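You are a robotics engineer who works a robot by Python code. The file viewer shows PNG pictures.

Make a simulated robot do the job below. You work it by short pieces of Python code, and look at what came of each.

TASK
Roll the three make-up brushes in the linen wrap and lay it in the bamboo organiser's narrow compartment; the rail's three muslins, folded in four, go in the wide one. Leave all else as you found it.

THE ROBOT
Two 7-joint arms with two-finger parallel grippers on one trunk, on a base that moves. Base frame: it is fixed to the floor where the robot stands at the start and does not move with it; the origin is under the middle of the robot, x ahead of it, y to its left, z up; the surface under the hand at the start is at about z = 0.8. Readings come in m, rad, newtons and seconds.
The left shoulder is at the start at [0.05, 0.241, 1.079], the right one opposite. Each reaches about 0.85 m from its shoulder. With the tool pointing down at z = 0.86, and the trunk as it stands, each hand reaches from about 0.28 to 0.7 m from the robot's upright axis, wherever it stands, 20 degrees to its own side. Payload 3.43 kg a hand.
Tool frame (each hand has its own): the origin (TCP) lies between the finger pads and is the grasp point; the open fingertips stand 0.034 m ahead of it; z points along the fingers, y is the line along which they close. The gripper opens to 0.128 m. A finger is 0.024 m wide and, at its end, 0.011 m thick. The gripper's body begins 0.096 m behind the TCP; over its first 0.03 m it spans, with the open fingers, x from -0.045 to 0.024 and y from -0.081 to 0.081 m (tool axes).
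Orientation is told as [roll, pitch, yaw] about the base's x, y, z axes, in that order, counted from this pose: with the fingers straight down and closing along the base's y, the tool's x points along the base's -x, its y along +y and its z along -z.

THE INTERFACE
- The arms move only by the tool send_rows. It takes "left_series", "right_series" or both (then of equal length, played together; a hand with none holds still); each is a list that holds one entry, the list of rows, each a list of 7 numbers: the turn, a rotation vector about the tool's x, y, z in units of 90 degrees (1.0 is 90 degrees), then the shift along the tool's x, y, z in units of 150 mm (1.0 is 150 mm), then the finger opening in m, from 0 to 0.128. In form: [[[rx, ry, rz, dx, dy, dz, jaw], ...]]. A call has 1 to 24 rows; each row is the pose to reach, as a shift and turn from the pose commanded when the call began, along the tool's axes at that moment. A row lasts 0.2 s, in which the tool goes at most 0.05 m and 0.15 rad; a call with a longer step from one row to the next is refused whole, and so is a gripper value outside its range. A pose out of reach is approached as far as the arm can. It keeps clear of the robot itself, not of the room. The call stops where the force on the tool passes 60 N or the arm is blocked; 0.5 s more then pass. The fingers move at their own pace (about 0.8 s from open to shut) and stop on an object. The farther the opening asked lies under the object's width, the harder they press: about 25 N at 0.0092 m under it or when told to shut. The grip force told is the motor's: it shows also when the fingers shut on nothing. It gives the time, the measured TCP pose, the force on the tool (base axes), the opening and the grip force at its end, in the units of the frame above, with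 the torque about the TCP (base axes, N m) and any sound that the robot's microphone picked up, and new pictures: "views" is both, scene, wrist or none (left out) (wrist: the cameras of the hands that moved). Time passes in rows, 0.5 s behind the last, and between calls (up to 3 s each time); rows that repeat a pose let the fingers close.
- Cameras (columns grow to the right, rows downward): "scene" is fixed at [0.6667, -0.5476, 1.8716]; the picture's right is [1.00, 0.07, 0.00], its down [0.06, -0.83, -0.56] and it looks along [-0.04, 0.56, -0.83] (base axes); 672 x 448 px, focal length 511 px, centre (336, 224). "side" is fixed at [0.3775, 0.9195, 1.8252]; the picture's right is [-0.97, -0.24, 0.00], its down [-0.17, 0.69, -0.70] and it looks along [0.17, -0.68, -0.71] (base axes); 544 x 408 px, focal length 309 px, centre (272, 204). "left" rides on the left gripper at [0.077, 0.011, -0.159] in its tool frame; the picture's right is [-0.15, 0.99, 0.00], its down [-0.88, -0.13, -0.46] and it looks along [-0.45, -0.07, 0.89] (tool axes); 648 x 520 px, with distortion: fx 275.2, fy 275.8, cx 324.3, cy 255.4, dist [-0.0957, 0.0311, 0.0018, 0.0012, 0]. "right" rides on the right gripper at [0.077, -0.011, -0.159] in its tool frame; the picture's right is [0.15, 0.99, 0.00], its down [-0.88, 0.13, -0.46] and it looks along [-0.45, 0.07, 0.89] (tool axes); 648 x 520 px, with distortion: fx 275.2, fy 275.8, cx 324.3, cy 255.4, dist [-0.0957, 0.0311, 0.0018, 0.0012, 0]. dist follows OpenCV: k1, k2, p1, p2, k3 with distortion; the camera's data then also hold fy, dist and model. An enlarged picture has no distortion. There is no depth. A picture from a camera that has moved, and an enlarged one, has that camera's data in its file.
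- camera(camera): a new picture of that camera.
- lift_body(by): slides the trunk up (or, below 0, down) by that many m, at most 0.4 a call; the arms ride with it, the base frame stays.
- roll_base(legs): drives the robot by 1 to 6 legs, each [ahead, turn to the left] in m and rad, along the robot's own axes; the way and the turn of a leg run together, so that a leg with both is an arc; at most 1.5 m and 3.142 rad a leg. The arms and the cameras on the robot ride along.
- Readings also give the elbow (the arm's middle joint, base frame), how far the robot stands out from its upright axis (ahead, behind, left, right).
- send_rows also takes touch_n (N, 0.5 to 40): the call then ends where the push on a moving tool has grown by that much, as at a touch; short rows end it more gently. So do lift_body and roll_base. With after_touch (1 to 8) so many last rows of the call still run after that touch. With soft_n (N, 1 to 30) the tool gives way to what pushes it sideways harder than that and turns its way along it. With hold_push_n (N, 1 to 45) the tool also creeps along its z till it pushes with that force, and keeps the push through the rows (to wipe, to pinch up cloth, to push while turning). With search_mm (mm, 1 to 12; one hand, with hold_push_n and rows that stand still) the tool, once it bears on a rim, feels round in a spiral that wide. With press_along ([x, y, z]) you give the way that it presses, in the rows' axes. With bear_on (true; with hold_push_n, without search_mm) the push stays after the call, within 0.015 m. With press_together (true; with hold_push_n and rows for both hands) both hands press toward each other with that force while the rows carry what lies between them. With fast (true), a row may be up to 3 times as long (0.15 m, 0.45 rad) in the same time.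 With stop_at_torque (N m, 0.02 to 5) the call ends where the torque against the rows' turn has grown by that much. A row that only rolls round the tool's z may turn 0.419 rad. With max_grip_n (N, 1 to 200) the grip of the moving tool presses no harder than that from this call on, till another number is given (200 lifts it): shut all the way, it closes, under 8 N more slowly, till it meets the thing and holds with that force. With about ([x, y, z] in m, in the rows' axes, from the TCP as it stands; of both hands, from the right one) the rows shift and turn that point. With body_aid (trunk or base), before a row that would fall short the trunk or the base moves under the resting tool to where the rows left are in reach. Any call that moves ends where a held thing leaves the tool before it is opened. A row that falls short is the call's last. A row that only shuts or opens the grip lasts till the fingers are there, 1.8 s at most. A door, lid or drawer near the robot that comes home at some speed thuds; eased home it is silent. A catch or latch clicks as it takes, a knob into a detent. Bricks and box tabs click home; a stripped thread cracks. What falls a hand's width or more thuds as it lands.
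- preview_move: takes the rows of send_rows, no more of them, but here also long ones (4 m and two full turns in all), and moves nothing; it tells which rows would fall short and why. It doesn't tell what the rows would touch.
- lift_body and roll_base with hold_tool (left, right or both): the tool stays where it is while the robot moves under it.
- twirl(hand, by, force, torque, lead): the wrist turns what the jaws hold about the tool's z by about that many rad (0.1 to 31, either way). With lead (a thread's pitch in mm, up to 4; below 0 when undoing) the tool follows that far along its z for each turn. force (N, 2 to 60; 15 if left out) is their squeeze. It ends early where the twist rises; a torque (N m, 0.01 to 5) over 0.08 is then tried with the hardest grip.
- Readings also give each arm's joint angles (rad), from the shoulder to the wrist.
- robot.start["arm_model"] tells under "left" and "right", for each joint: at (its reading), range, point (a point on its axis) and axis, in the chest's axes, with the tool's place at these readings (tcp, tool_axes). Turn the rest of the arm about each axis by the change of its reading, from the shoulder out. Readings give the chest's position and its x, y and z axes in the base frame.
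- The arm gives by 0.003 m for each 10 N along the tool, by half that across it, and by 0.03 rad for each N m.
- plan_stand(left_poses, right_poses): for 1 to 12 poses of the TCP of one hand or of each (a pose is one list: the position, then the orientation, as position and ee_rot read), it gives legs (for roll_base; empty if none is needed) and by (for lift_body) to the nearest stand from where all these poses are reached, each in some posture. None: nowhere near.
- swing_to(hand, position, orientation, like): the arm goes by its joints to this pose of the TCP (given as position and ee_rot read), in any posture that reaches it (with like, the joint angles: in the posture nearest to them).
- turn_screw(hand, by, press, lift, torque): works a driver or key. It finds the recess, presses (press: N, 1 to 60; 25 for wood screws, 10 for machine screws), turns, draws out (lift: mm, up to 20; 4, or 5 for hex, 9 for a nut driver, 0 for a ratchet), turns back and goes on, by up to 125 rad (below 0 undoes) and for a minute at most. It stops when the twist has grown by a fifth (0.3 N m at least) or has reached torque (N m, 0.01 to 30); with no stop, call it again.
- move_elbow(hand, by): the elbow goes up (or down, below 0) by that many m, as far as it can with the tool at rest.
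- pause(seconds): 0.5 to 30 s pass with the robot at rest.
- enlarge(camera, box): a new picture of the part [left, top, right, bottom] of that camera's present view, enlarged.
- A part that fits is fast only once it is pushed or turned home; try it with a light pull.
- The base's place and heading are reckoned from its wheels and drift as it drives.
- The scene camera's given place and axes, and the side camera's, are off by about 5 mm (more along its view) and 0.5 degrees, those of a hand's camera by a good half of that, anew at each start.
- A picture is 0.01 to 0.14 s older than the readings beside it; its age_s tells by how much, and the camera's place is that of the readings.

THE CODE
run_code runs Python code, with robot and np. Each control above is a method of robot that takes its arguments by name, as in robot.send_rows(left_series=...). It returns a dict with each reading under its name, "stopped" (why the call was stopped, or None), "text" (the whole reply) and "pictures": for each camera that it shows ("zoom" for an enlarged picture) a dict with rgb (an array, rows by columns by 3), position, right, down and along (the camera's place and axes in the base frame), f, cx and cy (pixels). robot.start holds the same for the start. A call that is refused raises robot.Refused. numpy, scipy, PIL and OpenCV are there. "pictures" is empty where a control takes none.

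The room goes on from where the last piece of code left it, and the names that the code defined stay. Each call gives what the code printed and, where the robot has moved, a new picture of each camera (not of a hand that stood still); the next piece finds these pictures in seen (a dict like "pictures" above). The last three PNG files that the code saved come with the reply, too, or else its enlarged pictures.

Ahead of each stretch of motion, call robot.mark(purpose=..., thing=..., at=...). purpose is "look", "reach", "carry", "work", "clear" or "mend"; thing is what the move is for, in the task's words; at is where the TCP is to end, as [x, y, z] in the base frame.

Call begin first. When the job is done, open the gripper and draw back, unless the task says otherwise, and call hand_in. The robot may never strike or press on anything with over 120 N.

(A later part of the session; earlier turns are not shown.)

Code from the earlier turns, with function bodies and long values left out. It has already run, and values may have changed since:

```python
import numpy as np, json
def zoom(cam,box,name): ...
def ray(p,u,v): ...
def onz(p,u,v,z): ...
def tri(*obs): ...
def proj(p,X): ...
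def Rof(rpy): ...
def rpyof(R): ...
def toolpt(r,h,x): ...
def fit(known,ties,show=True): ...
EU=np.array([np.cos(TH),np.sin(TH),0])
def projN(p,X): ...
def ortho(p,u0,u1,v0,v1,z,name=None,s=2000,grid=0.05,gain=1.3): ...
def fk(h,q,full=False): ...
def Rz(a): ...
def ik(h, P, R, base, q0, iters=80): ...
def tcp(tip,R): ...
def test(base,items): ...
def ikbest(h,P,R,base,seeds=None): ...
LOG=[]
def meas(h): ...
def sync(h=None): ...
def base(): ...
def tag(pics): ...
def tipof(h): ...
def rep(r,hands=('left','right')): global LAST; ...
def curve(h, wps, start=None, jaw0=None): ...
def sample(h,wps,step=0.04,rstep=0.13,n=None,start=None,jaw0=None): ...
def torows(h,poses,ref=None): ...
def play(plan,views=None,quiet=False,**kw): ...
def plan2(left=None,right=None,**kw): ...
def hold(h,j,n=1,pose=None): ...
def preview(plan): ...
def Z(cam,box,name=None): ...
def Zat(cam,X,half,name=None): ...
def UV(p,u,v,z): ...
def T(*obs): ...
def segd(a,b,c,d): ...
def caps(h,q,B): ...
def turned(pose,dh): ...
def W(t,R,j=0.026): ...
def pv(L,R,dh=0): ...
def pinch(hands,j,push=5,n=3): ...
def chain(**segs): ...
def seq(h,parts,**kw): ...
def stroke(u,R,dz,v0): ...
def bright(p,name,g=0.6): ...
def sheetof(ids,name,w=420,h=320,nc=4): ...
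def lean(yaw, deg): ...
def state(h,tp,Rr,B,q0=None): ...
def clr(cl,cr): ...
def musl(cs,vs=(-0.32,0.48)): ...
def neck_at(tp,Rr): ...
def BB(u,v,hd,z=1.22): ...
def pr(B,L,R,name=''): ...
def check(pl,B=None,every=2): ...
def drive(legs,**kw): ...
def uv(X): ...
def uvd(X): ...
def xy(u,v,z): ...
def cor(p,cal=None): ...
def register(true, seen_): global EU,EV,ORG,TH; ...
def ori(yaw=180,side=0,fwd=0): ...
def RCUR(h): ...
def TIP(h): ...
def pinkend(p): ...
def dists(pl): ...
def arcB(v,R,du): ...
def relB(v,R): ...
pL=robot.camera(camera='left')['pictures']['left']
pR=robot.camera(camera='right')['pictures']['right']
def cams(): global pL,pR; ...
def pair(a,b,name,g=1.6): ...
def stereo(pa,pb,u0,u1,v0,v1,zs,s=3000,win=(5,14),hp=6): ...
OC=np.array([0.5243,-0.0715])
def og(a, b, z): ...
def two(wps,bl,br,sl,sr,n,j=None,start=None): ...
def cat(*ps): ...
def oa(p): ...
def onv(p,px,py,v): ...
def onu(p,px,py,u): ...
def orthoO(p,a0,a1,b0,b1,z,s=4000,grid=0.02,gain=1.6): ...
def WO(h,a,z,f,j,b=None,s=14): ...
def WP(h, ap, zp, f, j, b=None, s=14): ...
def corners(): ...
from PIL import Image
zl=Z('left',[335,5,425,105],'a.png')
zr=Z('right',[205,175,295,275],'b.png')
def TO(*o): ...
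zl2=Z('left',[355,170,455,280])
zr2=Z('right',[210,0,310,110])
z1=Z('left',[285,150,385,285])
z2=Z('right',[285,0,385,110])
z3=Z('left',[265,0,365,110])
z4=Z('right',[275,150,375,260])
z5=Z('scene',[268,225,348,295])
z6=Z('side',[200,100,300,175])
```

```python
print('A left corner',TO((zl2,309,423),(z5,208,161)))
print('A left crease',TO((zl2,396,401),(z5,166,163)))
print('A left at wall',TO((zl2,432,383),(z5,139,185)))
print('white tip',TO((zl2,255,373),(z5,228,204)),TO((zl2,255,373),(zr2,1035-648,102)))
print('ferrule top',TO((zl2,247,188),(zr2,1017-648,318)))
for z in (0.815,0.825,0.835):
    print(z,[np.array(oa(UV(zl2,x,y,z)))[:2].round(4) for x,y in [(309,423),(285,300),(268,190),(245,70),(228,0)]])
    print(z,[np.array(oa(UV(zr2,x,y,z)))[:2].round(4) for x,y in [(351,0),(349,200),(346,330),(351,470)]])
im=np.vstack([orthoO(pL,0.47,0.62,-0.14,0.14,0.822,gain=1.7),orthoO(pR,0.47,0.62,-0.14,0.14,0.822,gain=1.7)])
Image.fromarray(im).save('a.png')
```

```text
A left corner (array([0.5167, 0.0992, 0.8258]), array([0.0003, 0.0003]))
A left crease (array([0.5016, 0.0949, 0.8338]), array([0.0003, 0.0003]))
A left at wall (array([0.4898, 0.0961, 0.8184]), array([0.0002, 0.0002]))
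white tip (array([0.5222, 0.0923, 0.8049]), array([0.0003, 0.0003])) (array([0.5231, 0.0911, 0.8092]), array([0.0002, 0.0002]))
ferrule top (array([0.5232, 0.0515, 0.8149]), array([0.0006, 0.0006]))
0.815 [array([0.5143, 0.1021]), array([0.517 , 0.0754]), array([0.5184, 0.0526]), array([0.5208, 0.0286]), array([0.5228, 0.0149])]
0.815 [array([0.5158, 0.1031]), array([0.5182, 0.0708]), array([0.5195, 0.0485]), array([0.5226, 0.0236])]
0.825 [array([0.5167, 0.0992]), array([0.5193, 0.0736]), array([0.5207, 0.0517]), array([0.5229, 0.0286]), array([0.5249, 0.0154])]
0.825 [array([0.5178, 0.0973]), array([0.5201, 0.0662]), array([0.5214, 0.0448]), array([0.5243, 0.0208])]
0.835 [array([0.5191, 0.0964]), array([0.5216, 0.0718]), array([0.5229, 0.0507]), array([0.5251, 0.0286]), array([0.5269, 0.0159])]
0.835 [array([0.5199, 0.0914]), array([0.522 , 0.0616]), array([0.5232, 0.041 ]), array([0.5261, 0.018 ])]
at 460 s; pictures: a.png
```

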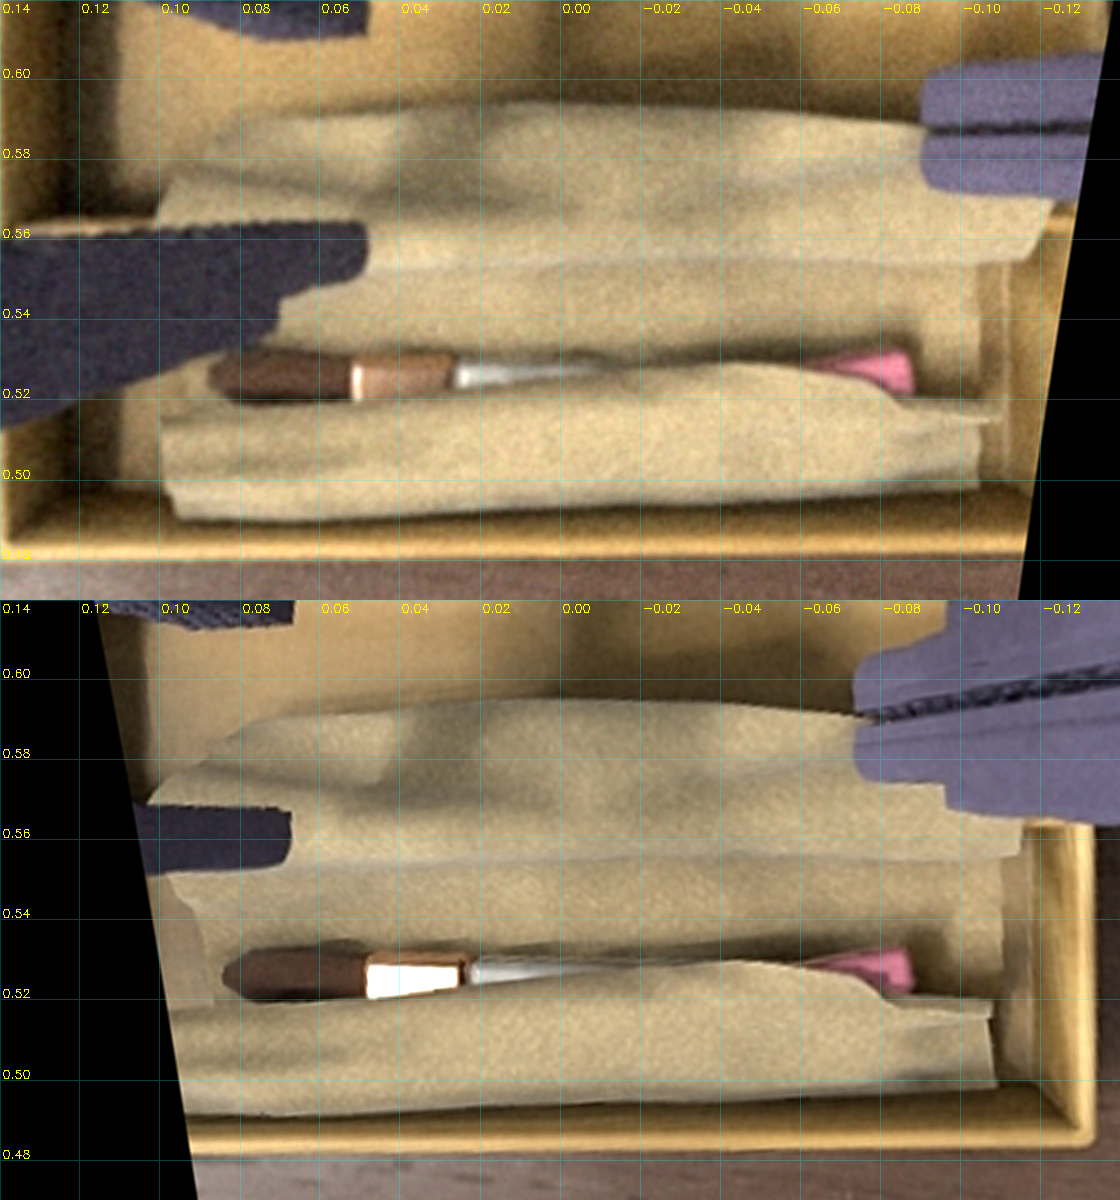

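```python
bL,bR=0.052,-0.078
R_=seq('right',[([WO('right',0.593,0.852,-10,0.0),WO('right',0.596,0.832,-20,0.0)],4)])
R_+=hold('right',0.014,2,pose=R_[-1][:2])
R_+=sample('right',[WO('right',0.600,0.856,-18,0.018,b=-0.082),WO('right',0.555,0.864,-12,0.02,b=-0.098),WO('right',0.522,0.850,-10,0.02,b=-0.104),WO('right',0.520,0.8215,-10,0.02,b=-0.104)],n=9,start=R_[-1][:2],jaw0=0.014)
L_=sample('left',[WP('left',0.56,0.868,-18,0.046),WP('left',0.529,0.846,-30,0.052)],n=len(R_))
pl=dict(left=L_,right=R_)
print(check(pl));preview(pl)
```

```text
N 15 clr 0.010 musl 0.040 -0.010 err 0.000 0.000 margin 0.48 0.57 {'left': [1.44, 0.66, -1.72, 1.57, -1.12, 1.53, -0.73], 'right': [1.34, 0.5, -1.62, 1.75, -1.56, 1.27, -0.42]}
None
every row is in reach
at 460 s; pictures: scene, side
```

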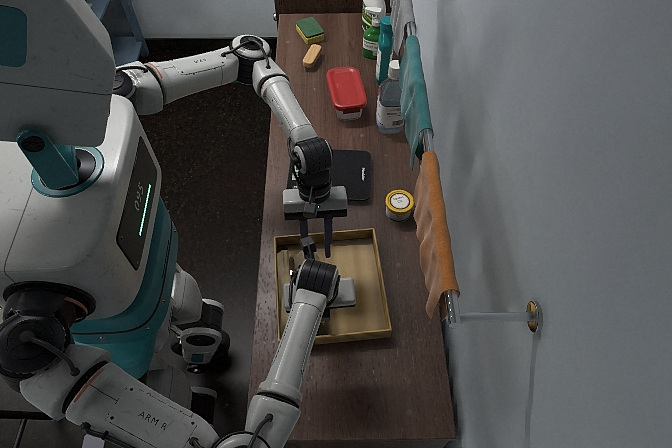

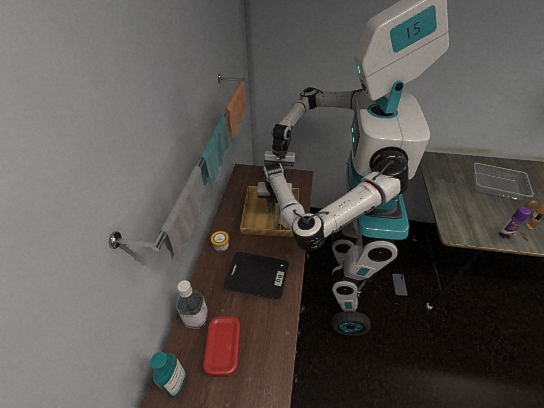

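```python
R_=seq('right',[([WO('right',0.593,0.852,-4,0.0),WO('right',0.596,0.832,-8,0.0)],3)])
R_+=hold('right',0.014,2,pose=R_[-1][:2])
R_+=sample('right',[WO('right',0.599,0.856,-8,0.018,b=-0.082),WO('right',0.555,0.864,-9,0.02,b=-0.098),WO('right',0.522,0.850,-10,0.02,b=-0.104),WO('right',0.520,0.8215,-10,0.02,b=-0.104)],n=9,start=R_[-1][:2],jaw0=0.014)
L_=sample('left',[WP('left',0.56,0.868,-18,0.046),WP('left',0.529,0.846,-30,0.052)],n=len(R_))
pl=dict(left=L_,right=R_)
check(pl)
robot.mark(purpose='mend',thing='linen wrap',at=[float(x) for x in R_[-1][0]])
r=play(pl)
cams()
pair(Z('left',[230,0,430,300])['rgb'],Z('right',[230,60,430,300])['rgb'],'a.png',1.7)
```

```text
N 14 clr 0.008 musl 0.040 0.024 err 0.000 0.000 margin 0.48 0.70 {'left': [1.44, 0.66, -1.72, 1.57, -1.12, 1.53, -0.73], 'right': [1.34, 0.5, -1.62, 1.75, -1.56, 1.27, -0.42]}
t 463.8 stopped None
  left tip [0.52   0.0324 0.8888] rot [30.8 11.7 99.5] F [0.4, -0.8, 1.3] w 0.0526 g 0.1 q [ 1.27  0.66 -1.46  1.57 -1.26  1.66 -0.68]
  right tip [ 0.5505 -0.1358  0.8542] rot [ -8.7  14.6 -80.2] F [0.7, 0.0, -0.3] w 0.0182 g 0.0 q [ 1.24  0.5  -1.5   1.75 -1.63  1.36 -0.42]
   ["left joints allow a turn about the tool's z of: [2.269, -4.014]", "right joints allow a turn about the tool's z of: [3.491, -2.443]"]
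at 464 s; pictures: scene, right, left, side, a.png
```

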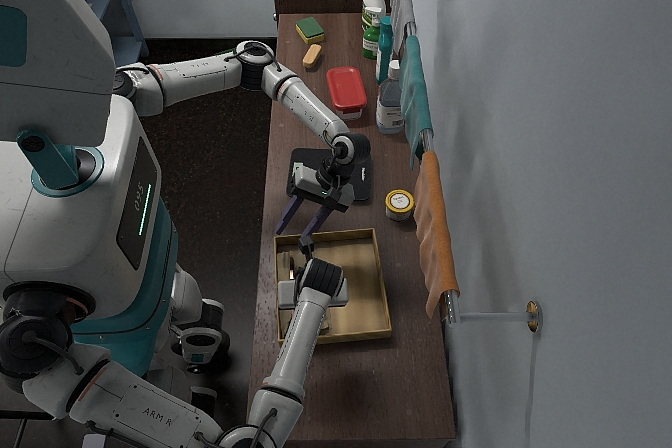

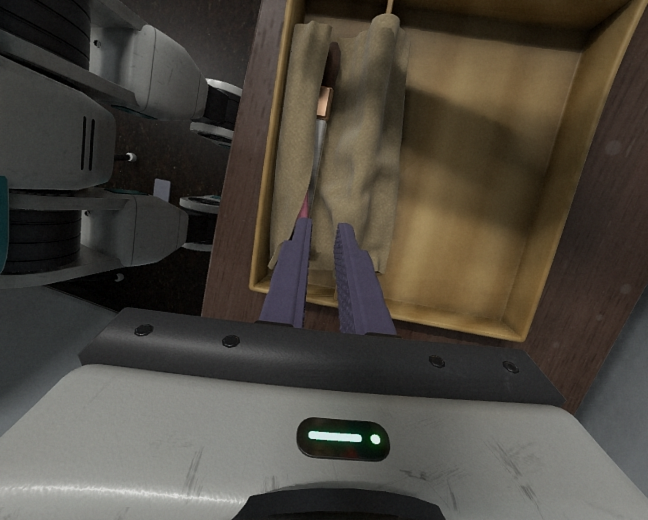

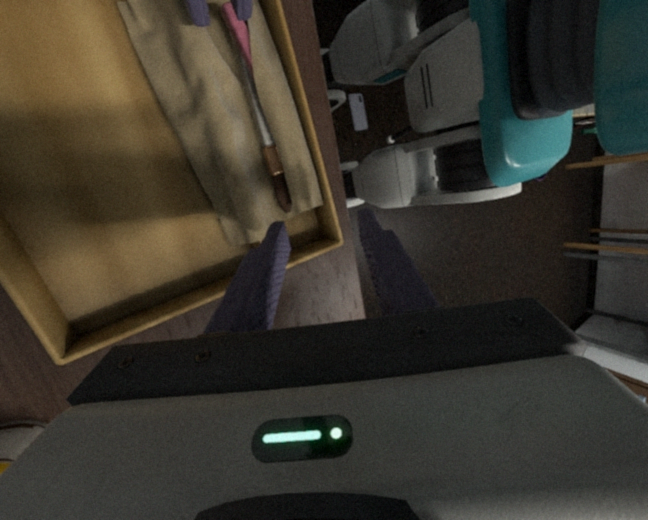

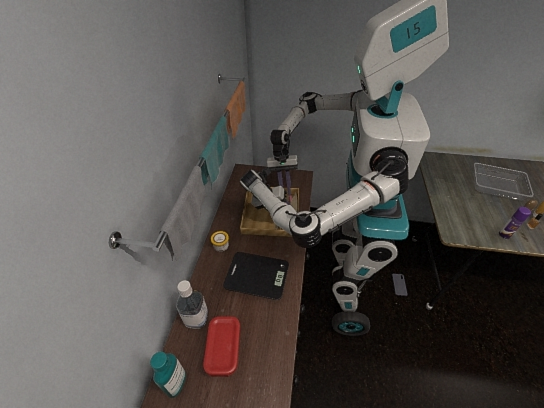

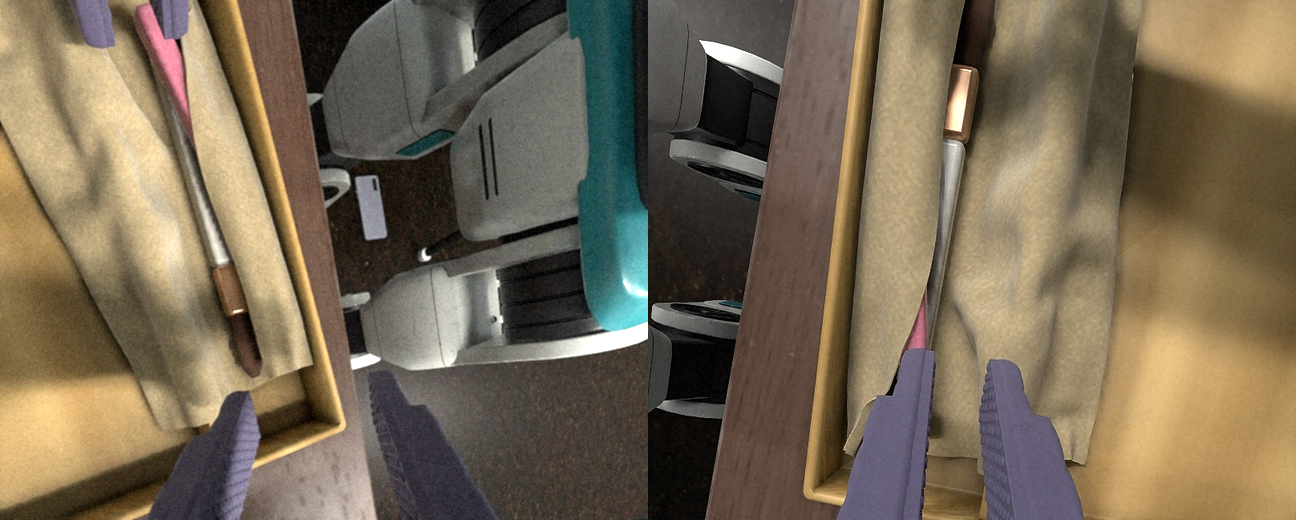

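```python
for h in ('left','right'): print(h,np.array(oa(tipof(h))).round(4),np.array(oa(TIP(h))).round(4))
im=np.vstack([orthoO(pL,0.47,0.62,-0.14,0.14,0.822,gain=1.9),orthoO(pR,0.47,0.62,-0.14,0.14,0.822,gain=1.7)])
Image.fromarray(im).save('a.png')
pair(Z('left',[170,0,290,96])['rgb'],Z('right',[245,180,405,308])['rgb'],'b.png',1.8)
z5=Z('scene',[262,270,372,350]);Image.fromarray(np.clip(z5['rgb']*1.7,0,255).astype(np.uint8)).save('c.png')
```

```text
left [0.5282 0.1039 0.8888] [0.5278 0.1045 0.8876]
right [ 0.5454 -0.0662  0.8542] [ 0.5451 -0.0649  0.854 ]
at 464 s; pictures: a.png, b.png, c.png
```

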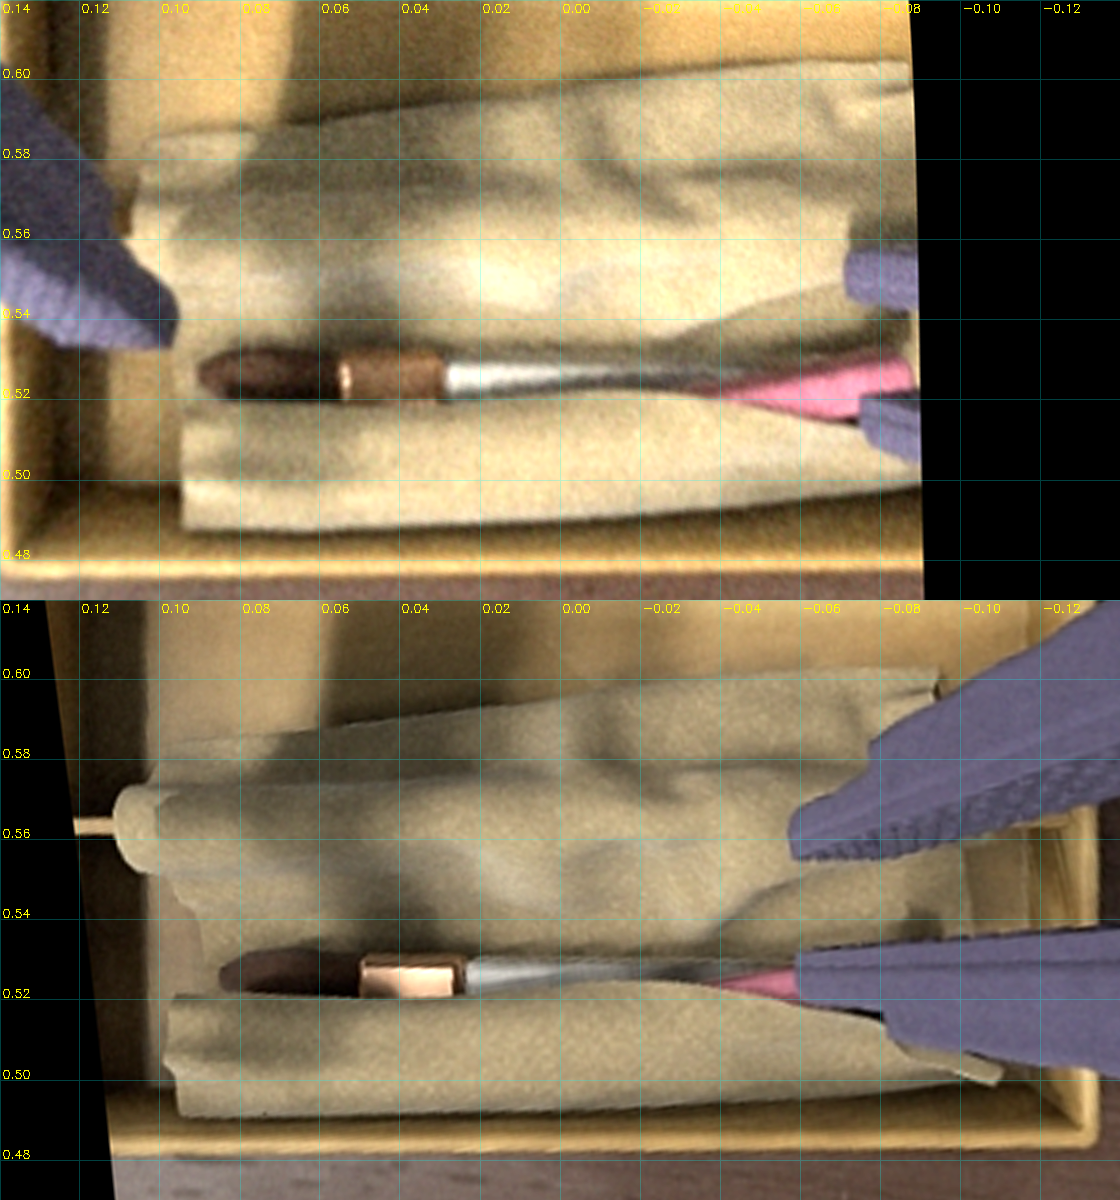

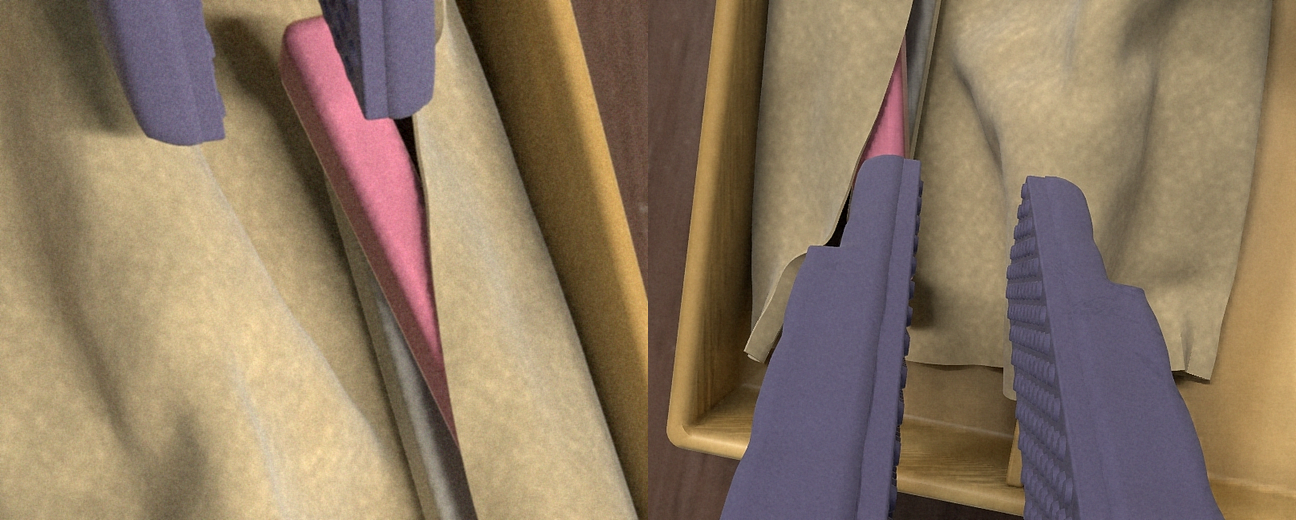

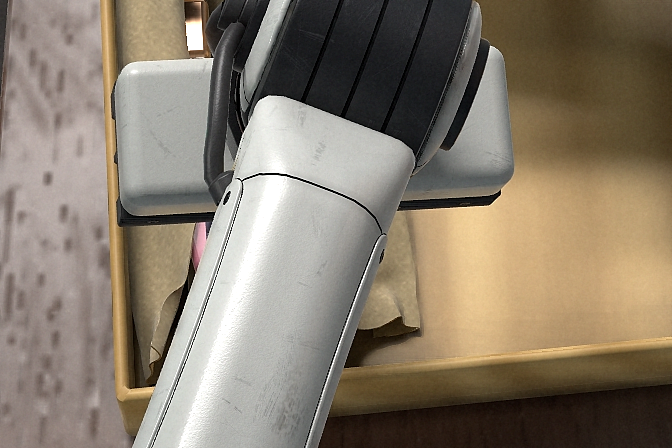

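```python
def wo(h,a,z,f,j,b=None,s=14):
    b=(bL if h=='left' else bR) if b is None else b
    return (og(a,b,z),ori(94.5,s,f) if h=='left' else ori(-85.5,-s,f),j)
def wp(h,ap,zp,f,j,b=None,s=14):
    t=np.radians(f);return wo(h,ap-j/2*np.cos(t),zp-j/2*np.sin(t),f,j,b,s)
def show(pl,ev=1):
    for h,p in pl.items():
        print(h,' '.join('(%.3f %.3f %.3f|%.3f)'%(*oa(uv(P+0.034*R[:,2])),j) for P,R,j in p[::ev]+([p[-1]] if ev>1 else [])))
zr=Z('right',[255,215,315,275]);zs=Z('scene',[270,318,306,342])
Image.fromarray(np.clip(zr['rgb']*1.9,0,255).astype(np.uint8)).save('a.png')
Image.fromarray(np.clip(zs['rgb']*2.2,0,255).astype(np.uint8)).save('b.png')
Image.fromarray(np.clip(Z('right',[350,235,410,285])['rgb']*1.9,0,255).astype(np.uint8)).save('c.png')
```

```text
at 464 s; pictures: a.png, b.png, c.png
```

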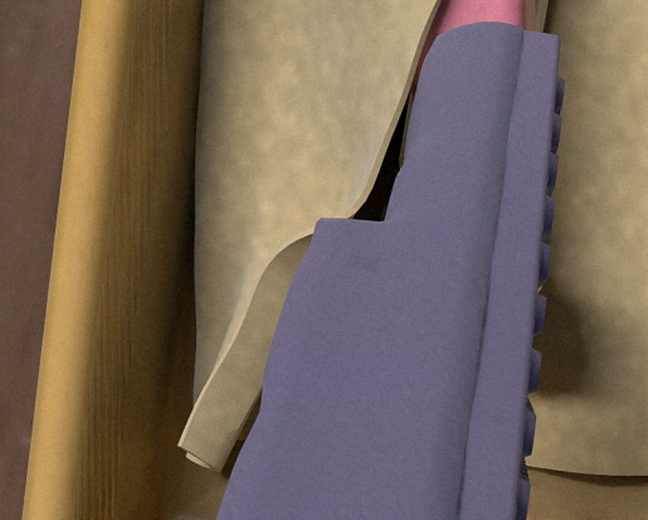

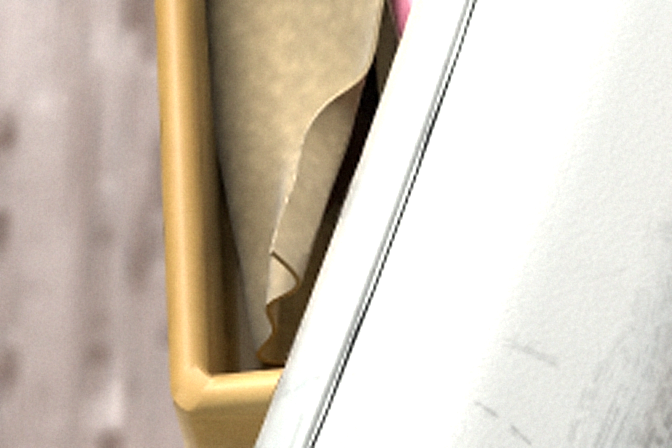

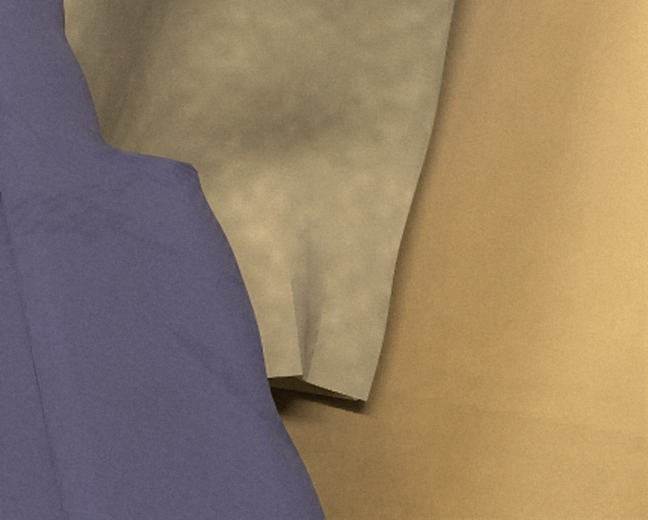

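```python
print('A corner',TO((zr,179,446),(zs,271,253)))
print('A crease',TO((zr,221,471),(zs,299,282)))
print('A curl',TO((zr,280,252),(zs,315,122)))
zs2=Z('scene',[312,315,342,335])
Image.fromarray(np.clip(zs2['rgb']*2.2,0,255).astype(np.uint8)).save('a.png')
z1=Z('left',[205,195,265,255]);z2=Z('right',[360,0,420,60])
pair(z1['rgb'],z2['rgb'],'b.png',2.0)
```

```text
A corner (array([ 0.4998, -0.1066,  0.8284]), array([0.0008, 0.0008]))
A crease (array([ 0.5034, -0.1096,  0.8245]), array([0.001, 0.001]))
A curl (array([ 0.506 , -0.0858,  0.8224]), array([0.0007, 0.0007]))
at 464 s; pictures: a.png, b.png
```

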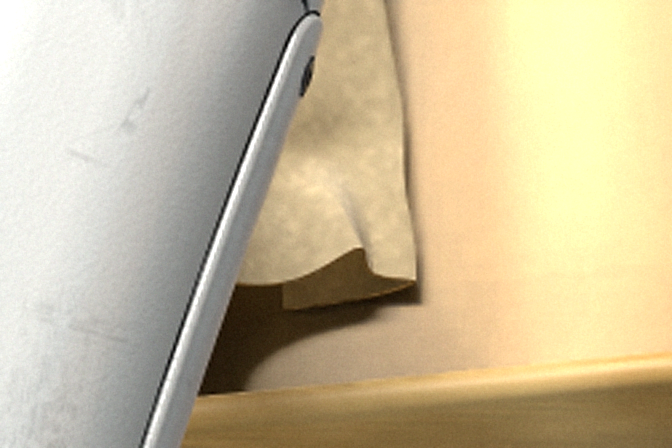

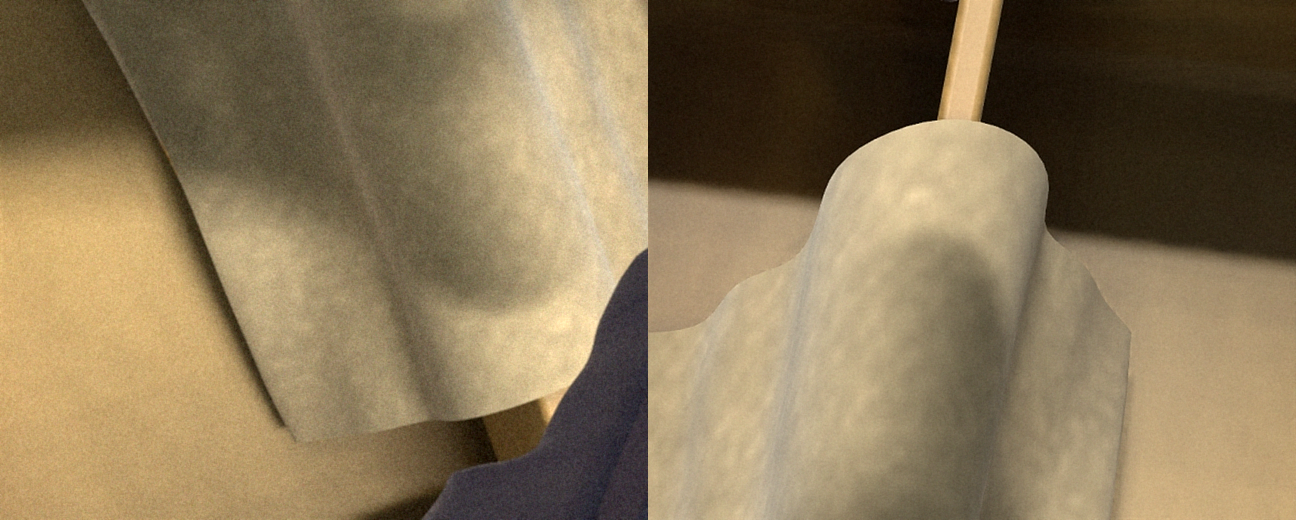

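```python
print([np.array(oa(UV(zr,x,y,0.8395)))[:2].round(4) for x,y in [(83,0),(130,0),(33,440),(84,440)]])
print([np.array(oa(UV(zr,x,y,0.826)))[:2].round(4) for x,y in [(179,446),(221,471),(240,330),(280,252),(370,190),(430,20)]])
bL,bR=0.052,-0.104
R_=sample('right',[wo('right',0.520,0.853,-11,0.018,b=-0.098),wo('right',0.5100,0.840,-12,0.018),wo('right',0.5095,0.8152,-12,0.018)],n=8)
L_=sample('left',[wp('left',0.534,0.858,-30,0.052,b=0.058),wp('left',0.530,0.84,-30,0.052),wp('left',0.5285,0.820,-30,0.052)],n=8)
pl=dict(left=L_,right=R_);show(pl);check(pl)
```

```text
[array([ 0.4885, -0.0621]), array([ 0.4931, -0.0613]), array([ 0.489 , -0.1058]), array([ 0.4941, -0.1048])]
[array([ 0.5   , -0.1075]), array([ 0.5048, -0.1093]), array([ 0.5047, -0.094 ]), array([ 0.5076, -0.0852]), array([ 0.5159, -0.0771]), array([ 0.5193, -0.0591])]
left (0.525 0.096 0.887|0.052) (0.521 0.084 0.885|0.052) (0.517 0.072 0.881|0.052) (0.513 0.061 0.875|0.052) (0.509 0.054 0.864|0.052) (0.507 0.052 0.851|0.052) (0.506 0.052 0.838|0.052) (0.506 0.052 0.833|0.052)
right (0.541 -0.072 0.854|0.020) (0.535 -0.082 0.854|0.019) (0.527 -0.091 0.854|0.019) (0.518 -0.099 0.852|0.018) (0.511 -0.103 0.844|0.018) (0.510 -0.104 0.832|0.018) (0.509 -0.104 0.820|0.018) (0.509 -0.104 0.815|0.018)
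N 8 clr 0.055 musl 0.042 0.097 err 0.000 0.000 margin 0.48 0.63 {'left': [1.29, 0.53, -1.68, 1.54, -1.24, 1.44, -0.65], 'right': [1.2, 0.63, -1.6, 1.85, -1.64, 1.26, -0.47]}
at 464 s; pictures: none, as the robot has not moved
```

```python
bL,bR=0.042,-0.082
R_=sample('right',[wo('right',0.524,0.856,-12,0.022)],n=8)
L_=sample('left',[wp('left',0.535,0.858,-30,0.052,b=0.05),wp('left',0.531,0.84,-30,0.052),wp('left',0.5295,0.8198,-30,0.052)],n=8)
pl=dict(left=L_,right=R_);show(pl,2);check(pl)
robot.mark(purpose='reach',thing='linen wrap',at=[float(x) for x in L_[-1][0]])
r=play(pl)
cams()
pair(Z('left',[215,100,375,280])['rgb'],Z('right',[250,10,410,170])['rgb'],'a.png',1.8)
```

```text
left (0.526 0.096 0.887|0.052) (0.519 0.068 0.882|0.052) (0.511 0.046 0.866|0.052) (0.507 0.042 0.839|0.052) (0.507 0.042 0.833|0.052)
right (0.543 -0.067 0.854|0.020) (0.537 -0.071 0.855|0.021) (0.531 -0.076 0.855|0.021) (0.525 -0.081 0.856|0.022) (0.524 -0.082 0.856|0.022)
N 8 clr 0.022 musl 0.042 0.095 err 0.000 0.000 margin 0.48 0.69 {'left': [1.29, 0.5, -1.68, 1.52, -1.24, 1.43, -0.64], 'right': [1.33, 0.56, -1.62, 1.82, -1.54, 1.28, -0.43]}
t 465.7 stopped None
  left tip [ 0.5044 -0.0314  0.834 ] rot [30.9 11.7 99.5] F [-1.1, -0.3, 0.3] w 0.0526 g 0.0 q [ 1.19  0.51 -1.54  1.52 -1.33  1.52 -0.61]
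  right tip [ 0.5309 -0.1545  0.8562] rot [-10.5  14.5 -80.4] F [1.7, -0.9, -0.8] w 0.0214 g 0.0 q [ 1.23  0.56 -1.5   1.83 -1.61  1.37 -0.41]
   ["left joints allow a turn about the tool's z of: [2.269, -3.665]", "right joints allow a turn about the tool's z of: [3.316, -2.443]"]
at 466 s; pictures: scene, right, left, side, a.png
```

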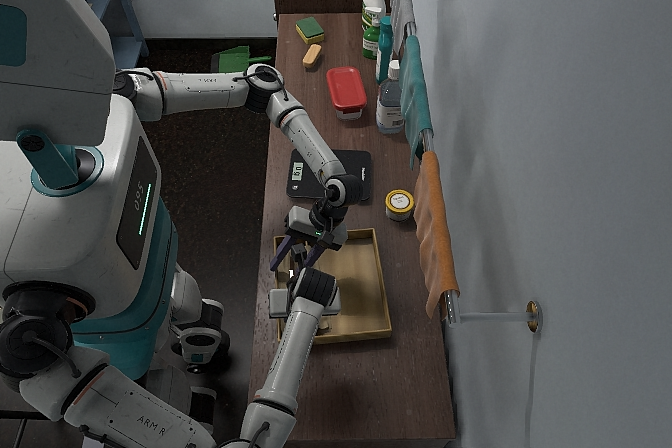

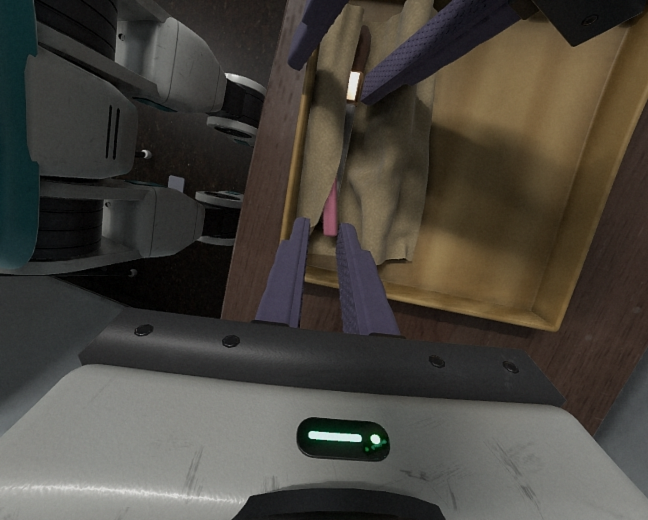

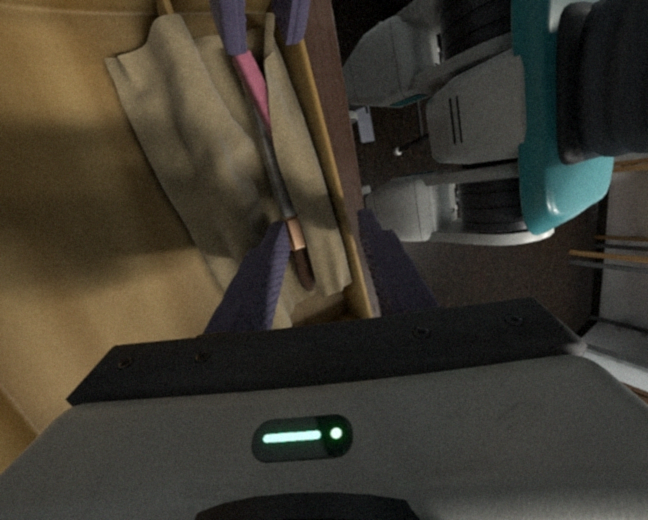

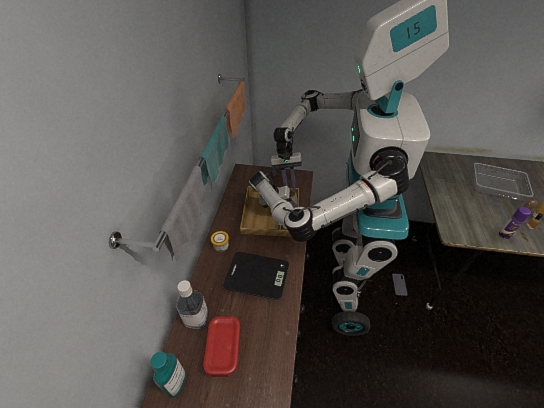

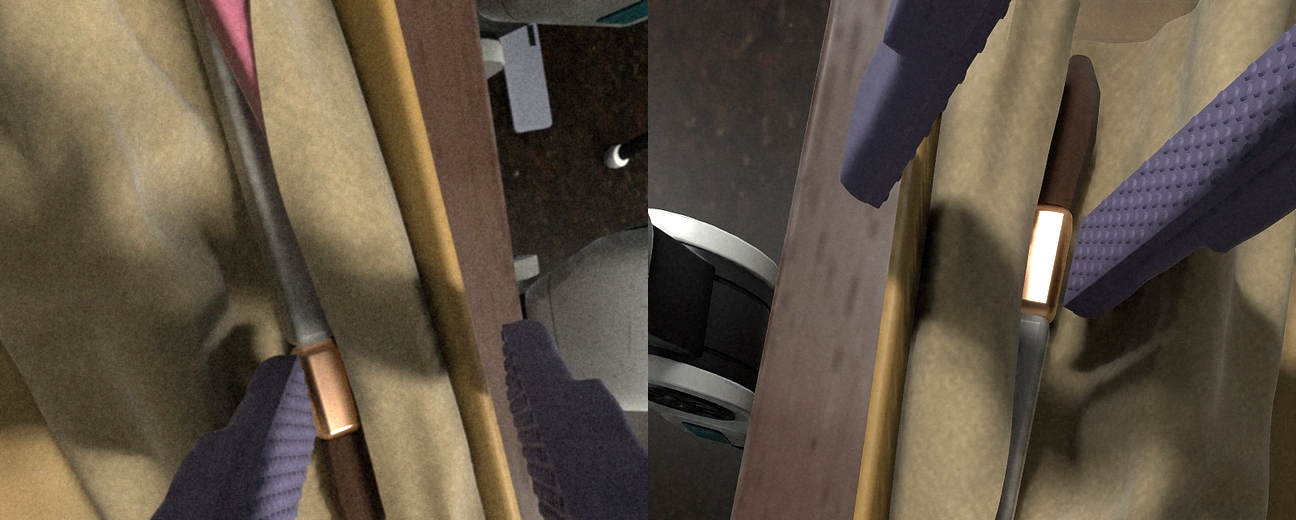

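```python
zA=Z('left',[215,100,375,280]);zB=Z('right',[250,10,410,170])
def edge3(pa,A,pb,B,bs):
    # intersect two edge polylines seen from two cameras
    out=[]
    for b in bs:
        best=None
        for z in np.arange(0.80,0.87,0.0005):
            f=[]
            for p,Q in ((pa,A),(pb,B)):
                q=np.array([oa(UV(p,x,y,z))[:2] for x,y in Q],float);o=np.argsort(q[:,1]);f.append(np.interp(b,q[o,1],q[o,0]))
            if best is None or abs(f[0]-f[1])<best[0]: best=(abs(f[0]-f[1]),f[0],z)
        out.append((b,round(best[1],4),round(best[2],4)))
    return out
_oa=oa
def oa(p):
    d=np.array(p[:2])-np.array(og(OC[0],0,0)[:2]);e1=np.array(og(OC[0]+1,0,0)[:2])-np.array(og(OC[0],0,0)[:2]);e2=np.array(og(OC[0],1,0)[:2])-np.array(og(OC[0],0,0)[:2])
    return (round(float(OC[0]+d@e1),4),round(float(d@e2),4),round(float(p[2]),4))
print(_oa(tipof('left')),oa(tipof('left')))
print(edge3(zA,[(251,0),(256,80),(268,150),(295,240),(335,340),(360,425),(388,515)],zB,[(430,0),(410,100),(388,205),(374,315),(362,420),(352,515)],[-0.03,-0.01,0.01,0.03,0.05,0.07]))
print('pad tip',TO((zA,303,356),(zB,415,304)))
print('ferrule',TO((zA,340,433),(zB,403,209)),TO((zA,315,341),(zB,389,315)))
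```

```text
(np.float64(0.5076), np.float64(0.0416), np.float64(0.834)) (0.5076, 0.0416, 0.834)
[(-0.03, np.float64(0.5265), np.float64(0.838)), (-0.01, np.float64(0.524), np.float64(0.8285)), (0.01, np.float64(0.5226), np.float64(0.8275)), (0.03, np.float64(0.5214), np.float64(0.829)), (0.05, np.float64(0.5202), np.float64(0.826)), (0.07, np.float64(0.5213), np.float64(0.83))]
pad tip (array([0.5312, 0.0264, 0.8269]), array([0.0012, 0.0012]))
ferrule (array([0.5228, 0.0526, 0.8151]), array([0.0005, 0.0005])) (array([0.5244, 0.0247, 0.8205]), array([0.001, 0.001]))
at 466 s; pictures: 872_zoom.png, 873_zoom.png
```

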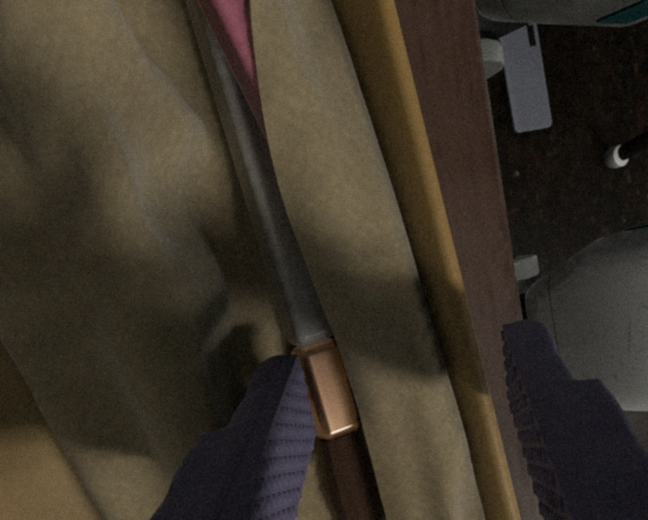

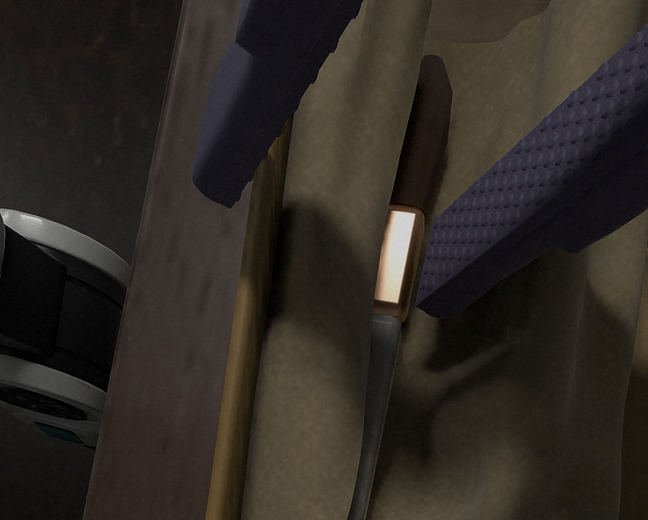

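```python
L_=sample('left',[wp('left',0.524,0.8175,-29,0.052,s=11),wp('left',0.517,0.8185,-28,0.052,s=11),wp('left',0.514,0.8265,-26,0.052,s=11),wp('left',0.510,0.835,-24,0.052,s=11),wp('left',0.507,0.840,-22,0.052,s=11)],n=8)
R_=sample('right',[wo('right',0.524,0.856,-12,0.022,b=-0.088)],n=3)
pl=dict(left=L_,right=R_);check(pl)
robot.mark(purpose='reach',thing='linen wrap',at=[float(x) for x in L_[-1][0]])
r=play(pl)
cams()
zA=Z('left',[215,60,395,260]);zB=Z('right',[240,0,420,180])
pair(zA['rgb'],zB['rgb'],'a.png',1.8)
```

```text
N 8 clr 0.007 musl 0.089 0.103 err 0.000 0.000 margin 0.57 0.69 {'left': [1.33, 0.59, -1.67, 1.81, -1.39, 1.37, -0.38], 'right': [1.32, 0.58, -1.62, 1.83, -1.54, 1.28, -0.44]}
t 467.7 stopped None
  left tip [ 0.4801 -0.0329  0.8515] rot [22.6  9.2 99.6] F [0.6, -0.1, 1.1] w 0.0526 g 0.0 q [ 1.24  0.59 -1.55  1.82 -1.46  1.45 -0.36]
  right tip [ 0.5315 -0.1606  0.8562] rot [-10.6  14.5 -80.4] F [0.8, -0.9, -1.2] w 0.0214 g 0.1 q [ 1.23  0.58 -1.5   1.83 -1.61  1.37 -0.43]
   ["left joints allow a turn about the tool's z of: [2.618, -3.316]", "right joints allow a turn about the tool's z of: [3.316, -2.443]"]
at 468 s; pictures: scene, right, left, side, a.png
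```

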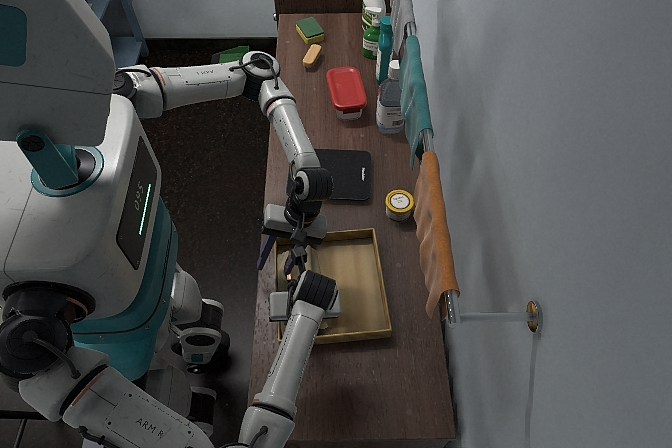

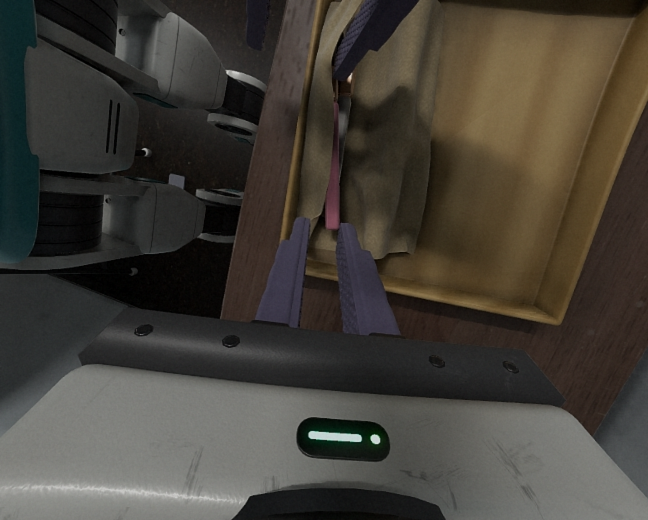

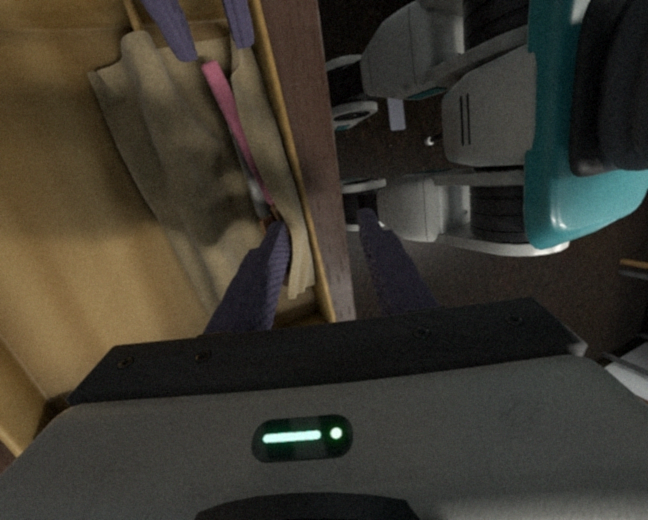

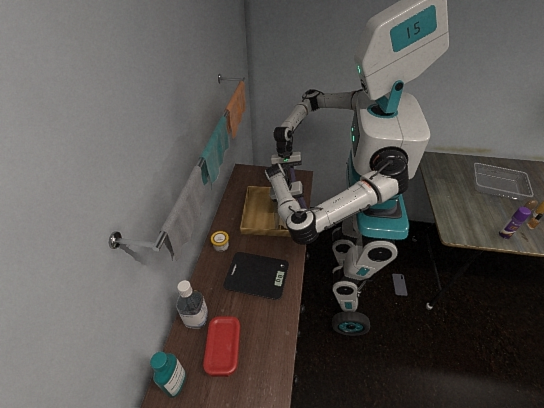

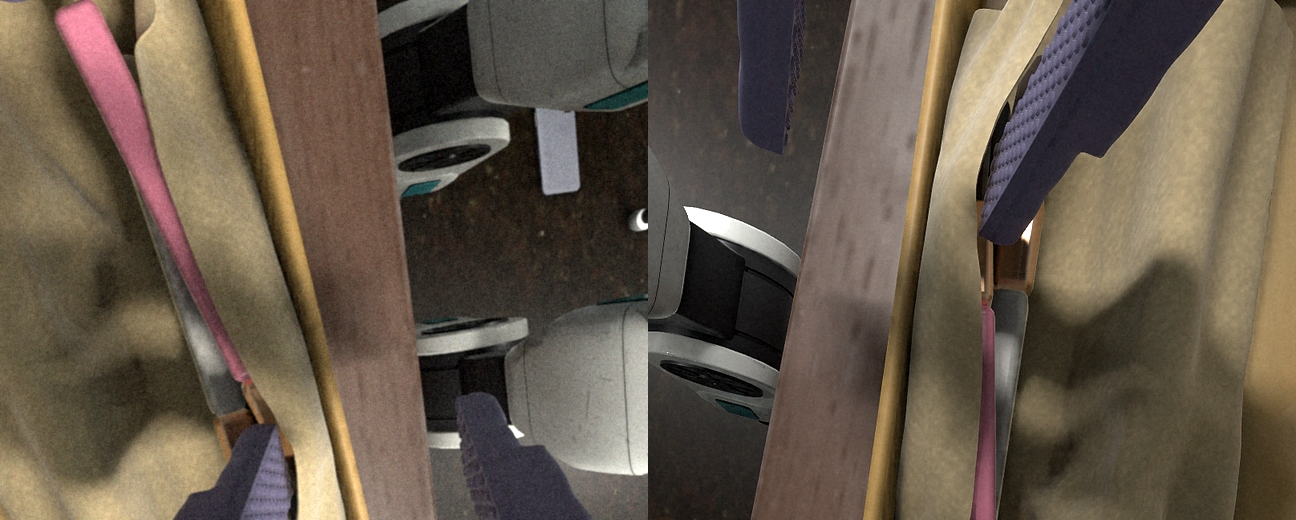

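```python
zA2=Z('left',[245,190,335,310]);zB2=Z('right',[305,0,385,100])
pair(zA2['rgb'],zB2['rgb'],'a.png',1.9)
print(edge3(zA,[(137,45),(143,100),(165,180),(200,270),(240,360),(280,430),(297,470)],zB,[(332,200),(331,240),(335,300),(331,400),(325,519)],[-0.03,-0.01,0.01,0.02,0.03]))
print('pad tip',TO((zA,277,427),(zB,331,234)))
print(oa(tipof('left')))
```

```text
[(-0.03, np.float64(0.5223), np.float64(0.8695)), (-0.01, np.float64(0.5189), np.float64(0.8625)), (0.01, np.float64(0.5153), np.float64(0.8615)), (0.02, np.float64(0.5134), np.float64(0.867)), (0.03, np.float64(0.5092), np.float64(0.855))]
pad tip (array([0.5069, 0.0312, 0.8337]), array([0.0009, 0.0009]))
(0.4832, 0.0419, 0.8515)
at 468 s; pictures: a.png
```

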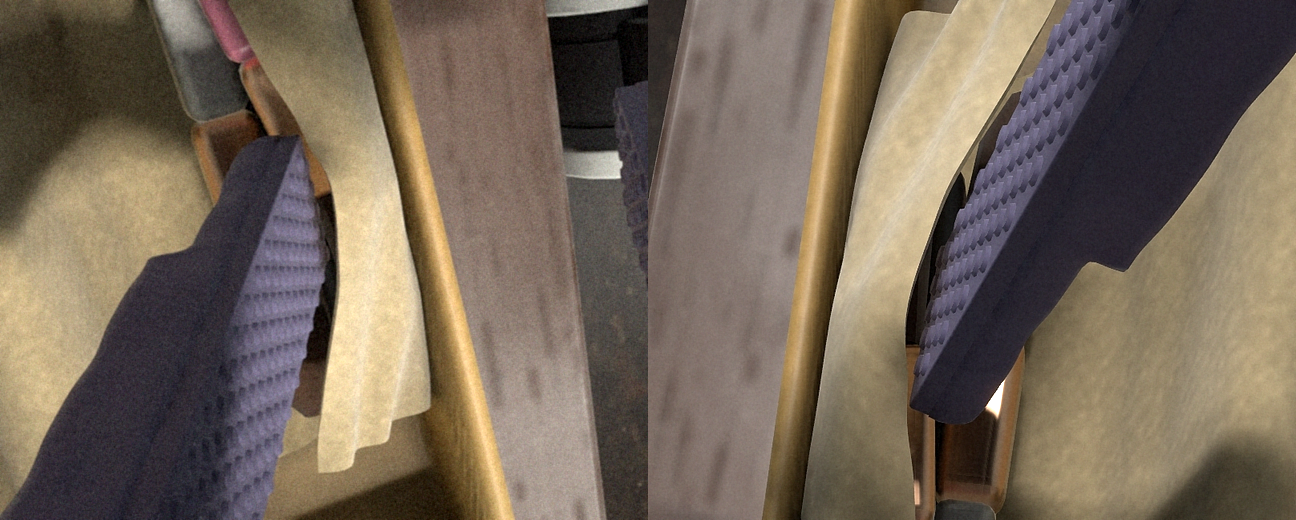

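```python
print(edge3(zA2,[(228,0),(262,65),(300,125),(330,185),(338,240),(338,300),(325,370),(318,470)],zB2,[(405,0),(370,75),(325,155),(290,210),(265,270),(257,330),(259,420),(266,519)],[0.02,0.03,0.04,0.05,0.06,0.07,0.08]))
print('pad tip',TO((zA2,300,137),(zB2,262,405)))
print('pink ferrule start',TO((zA2,247,63),(zB,339,305)))
P,R=meas('left')
for sx in (-0.012,0.012):
  for sy in (-1,1):
    X=P+R@np.array([sx,sy*0.0263,0.034]);print(sx,sy,oa(uv(X)),projN(cor(zA2),X[None])[0].round(),projN(cor(zB2),X[None])[0].round())
```

```text
[(0.02, np.float64(0.5123), np.float64(0.8635)), (0.03, np.float64(0.5092), np.float64(0.86)), (0.04, np.float64(0.5078), np.float64(0.855)), (0.05, np.float64(0.5039), np.float64(0.8325)), (0.06, np.float64(0.4992), np.float64(0.805)), (0.07, np.float64(0.5075), np.float64(0.823)), (0.08, np.float64(0.5117), np.float64(0.822))]
pad tip (array([0.5075, 0.0298, 0.837 ]), array([0.0008, 0.0008]))
pink ferrule start (array([0.5109, 0.0167, 0.8227]), array([0.001, 0.001]))
-0.012 -1 (0.5076, 0.052, 0.8396) [330. 260.] [282. 240.]
-0.012 1 (0.459, 0.0555, 0.8596) [625. 220.] [-55.  87.]
0.012 -1 (0.5074, 0.0283, 0.8435) [302. 134.] [251. 395.]
0.012 1 (0.4589, 0.0319, 0.8634) [612.  90.] [-86. 257.]
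at 468 s; pictures: none, as the robot has not moved
```

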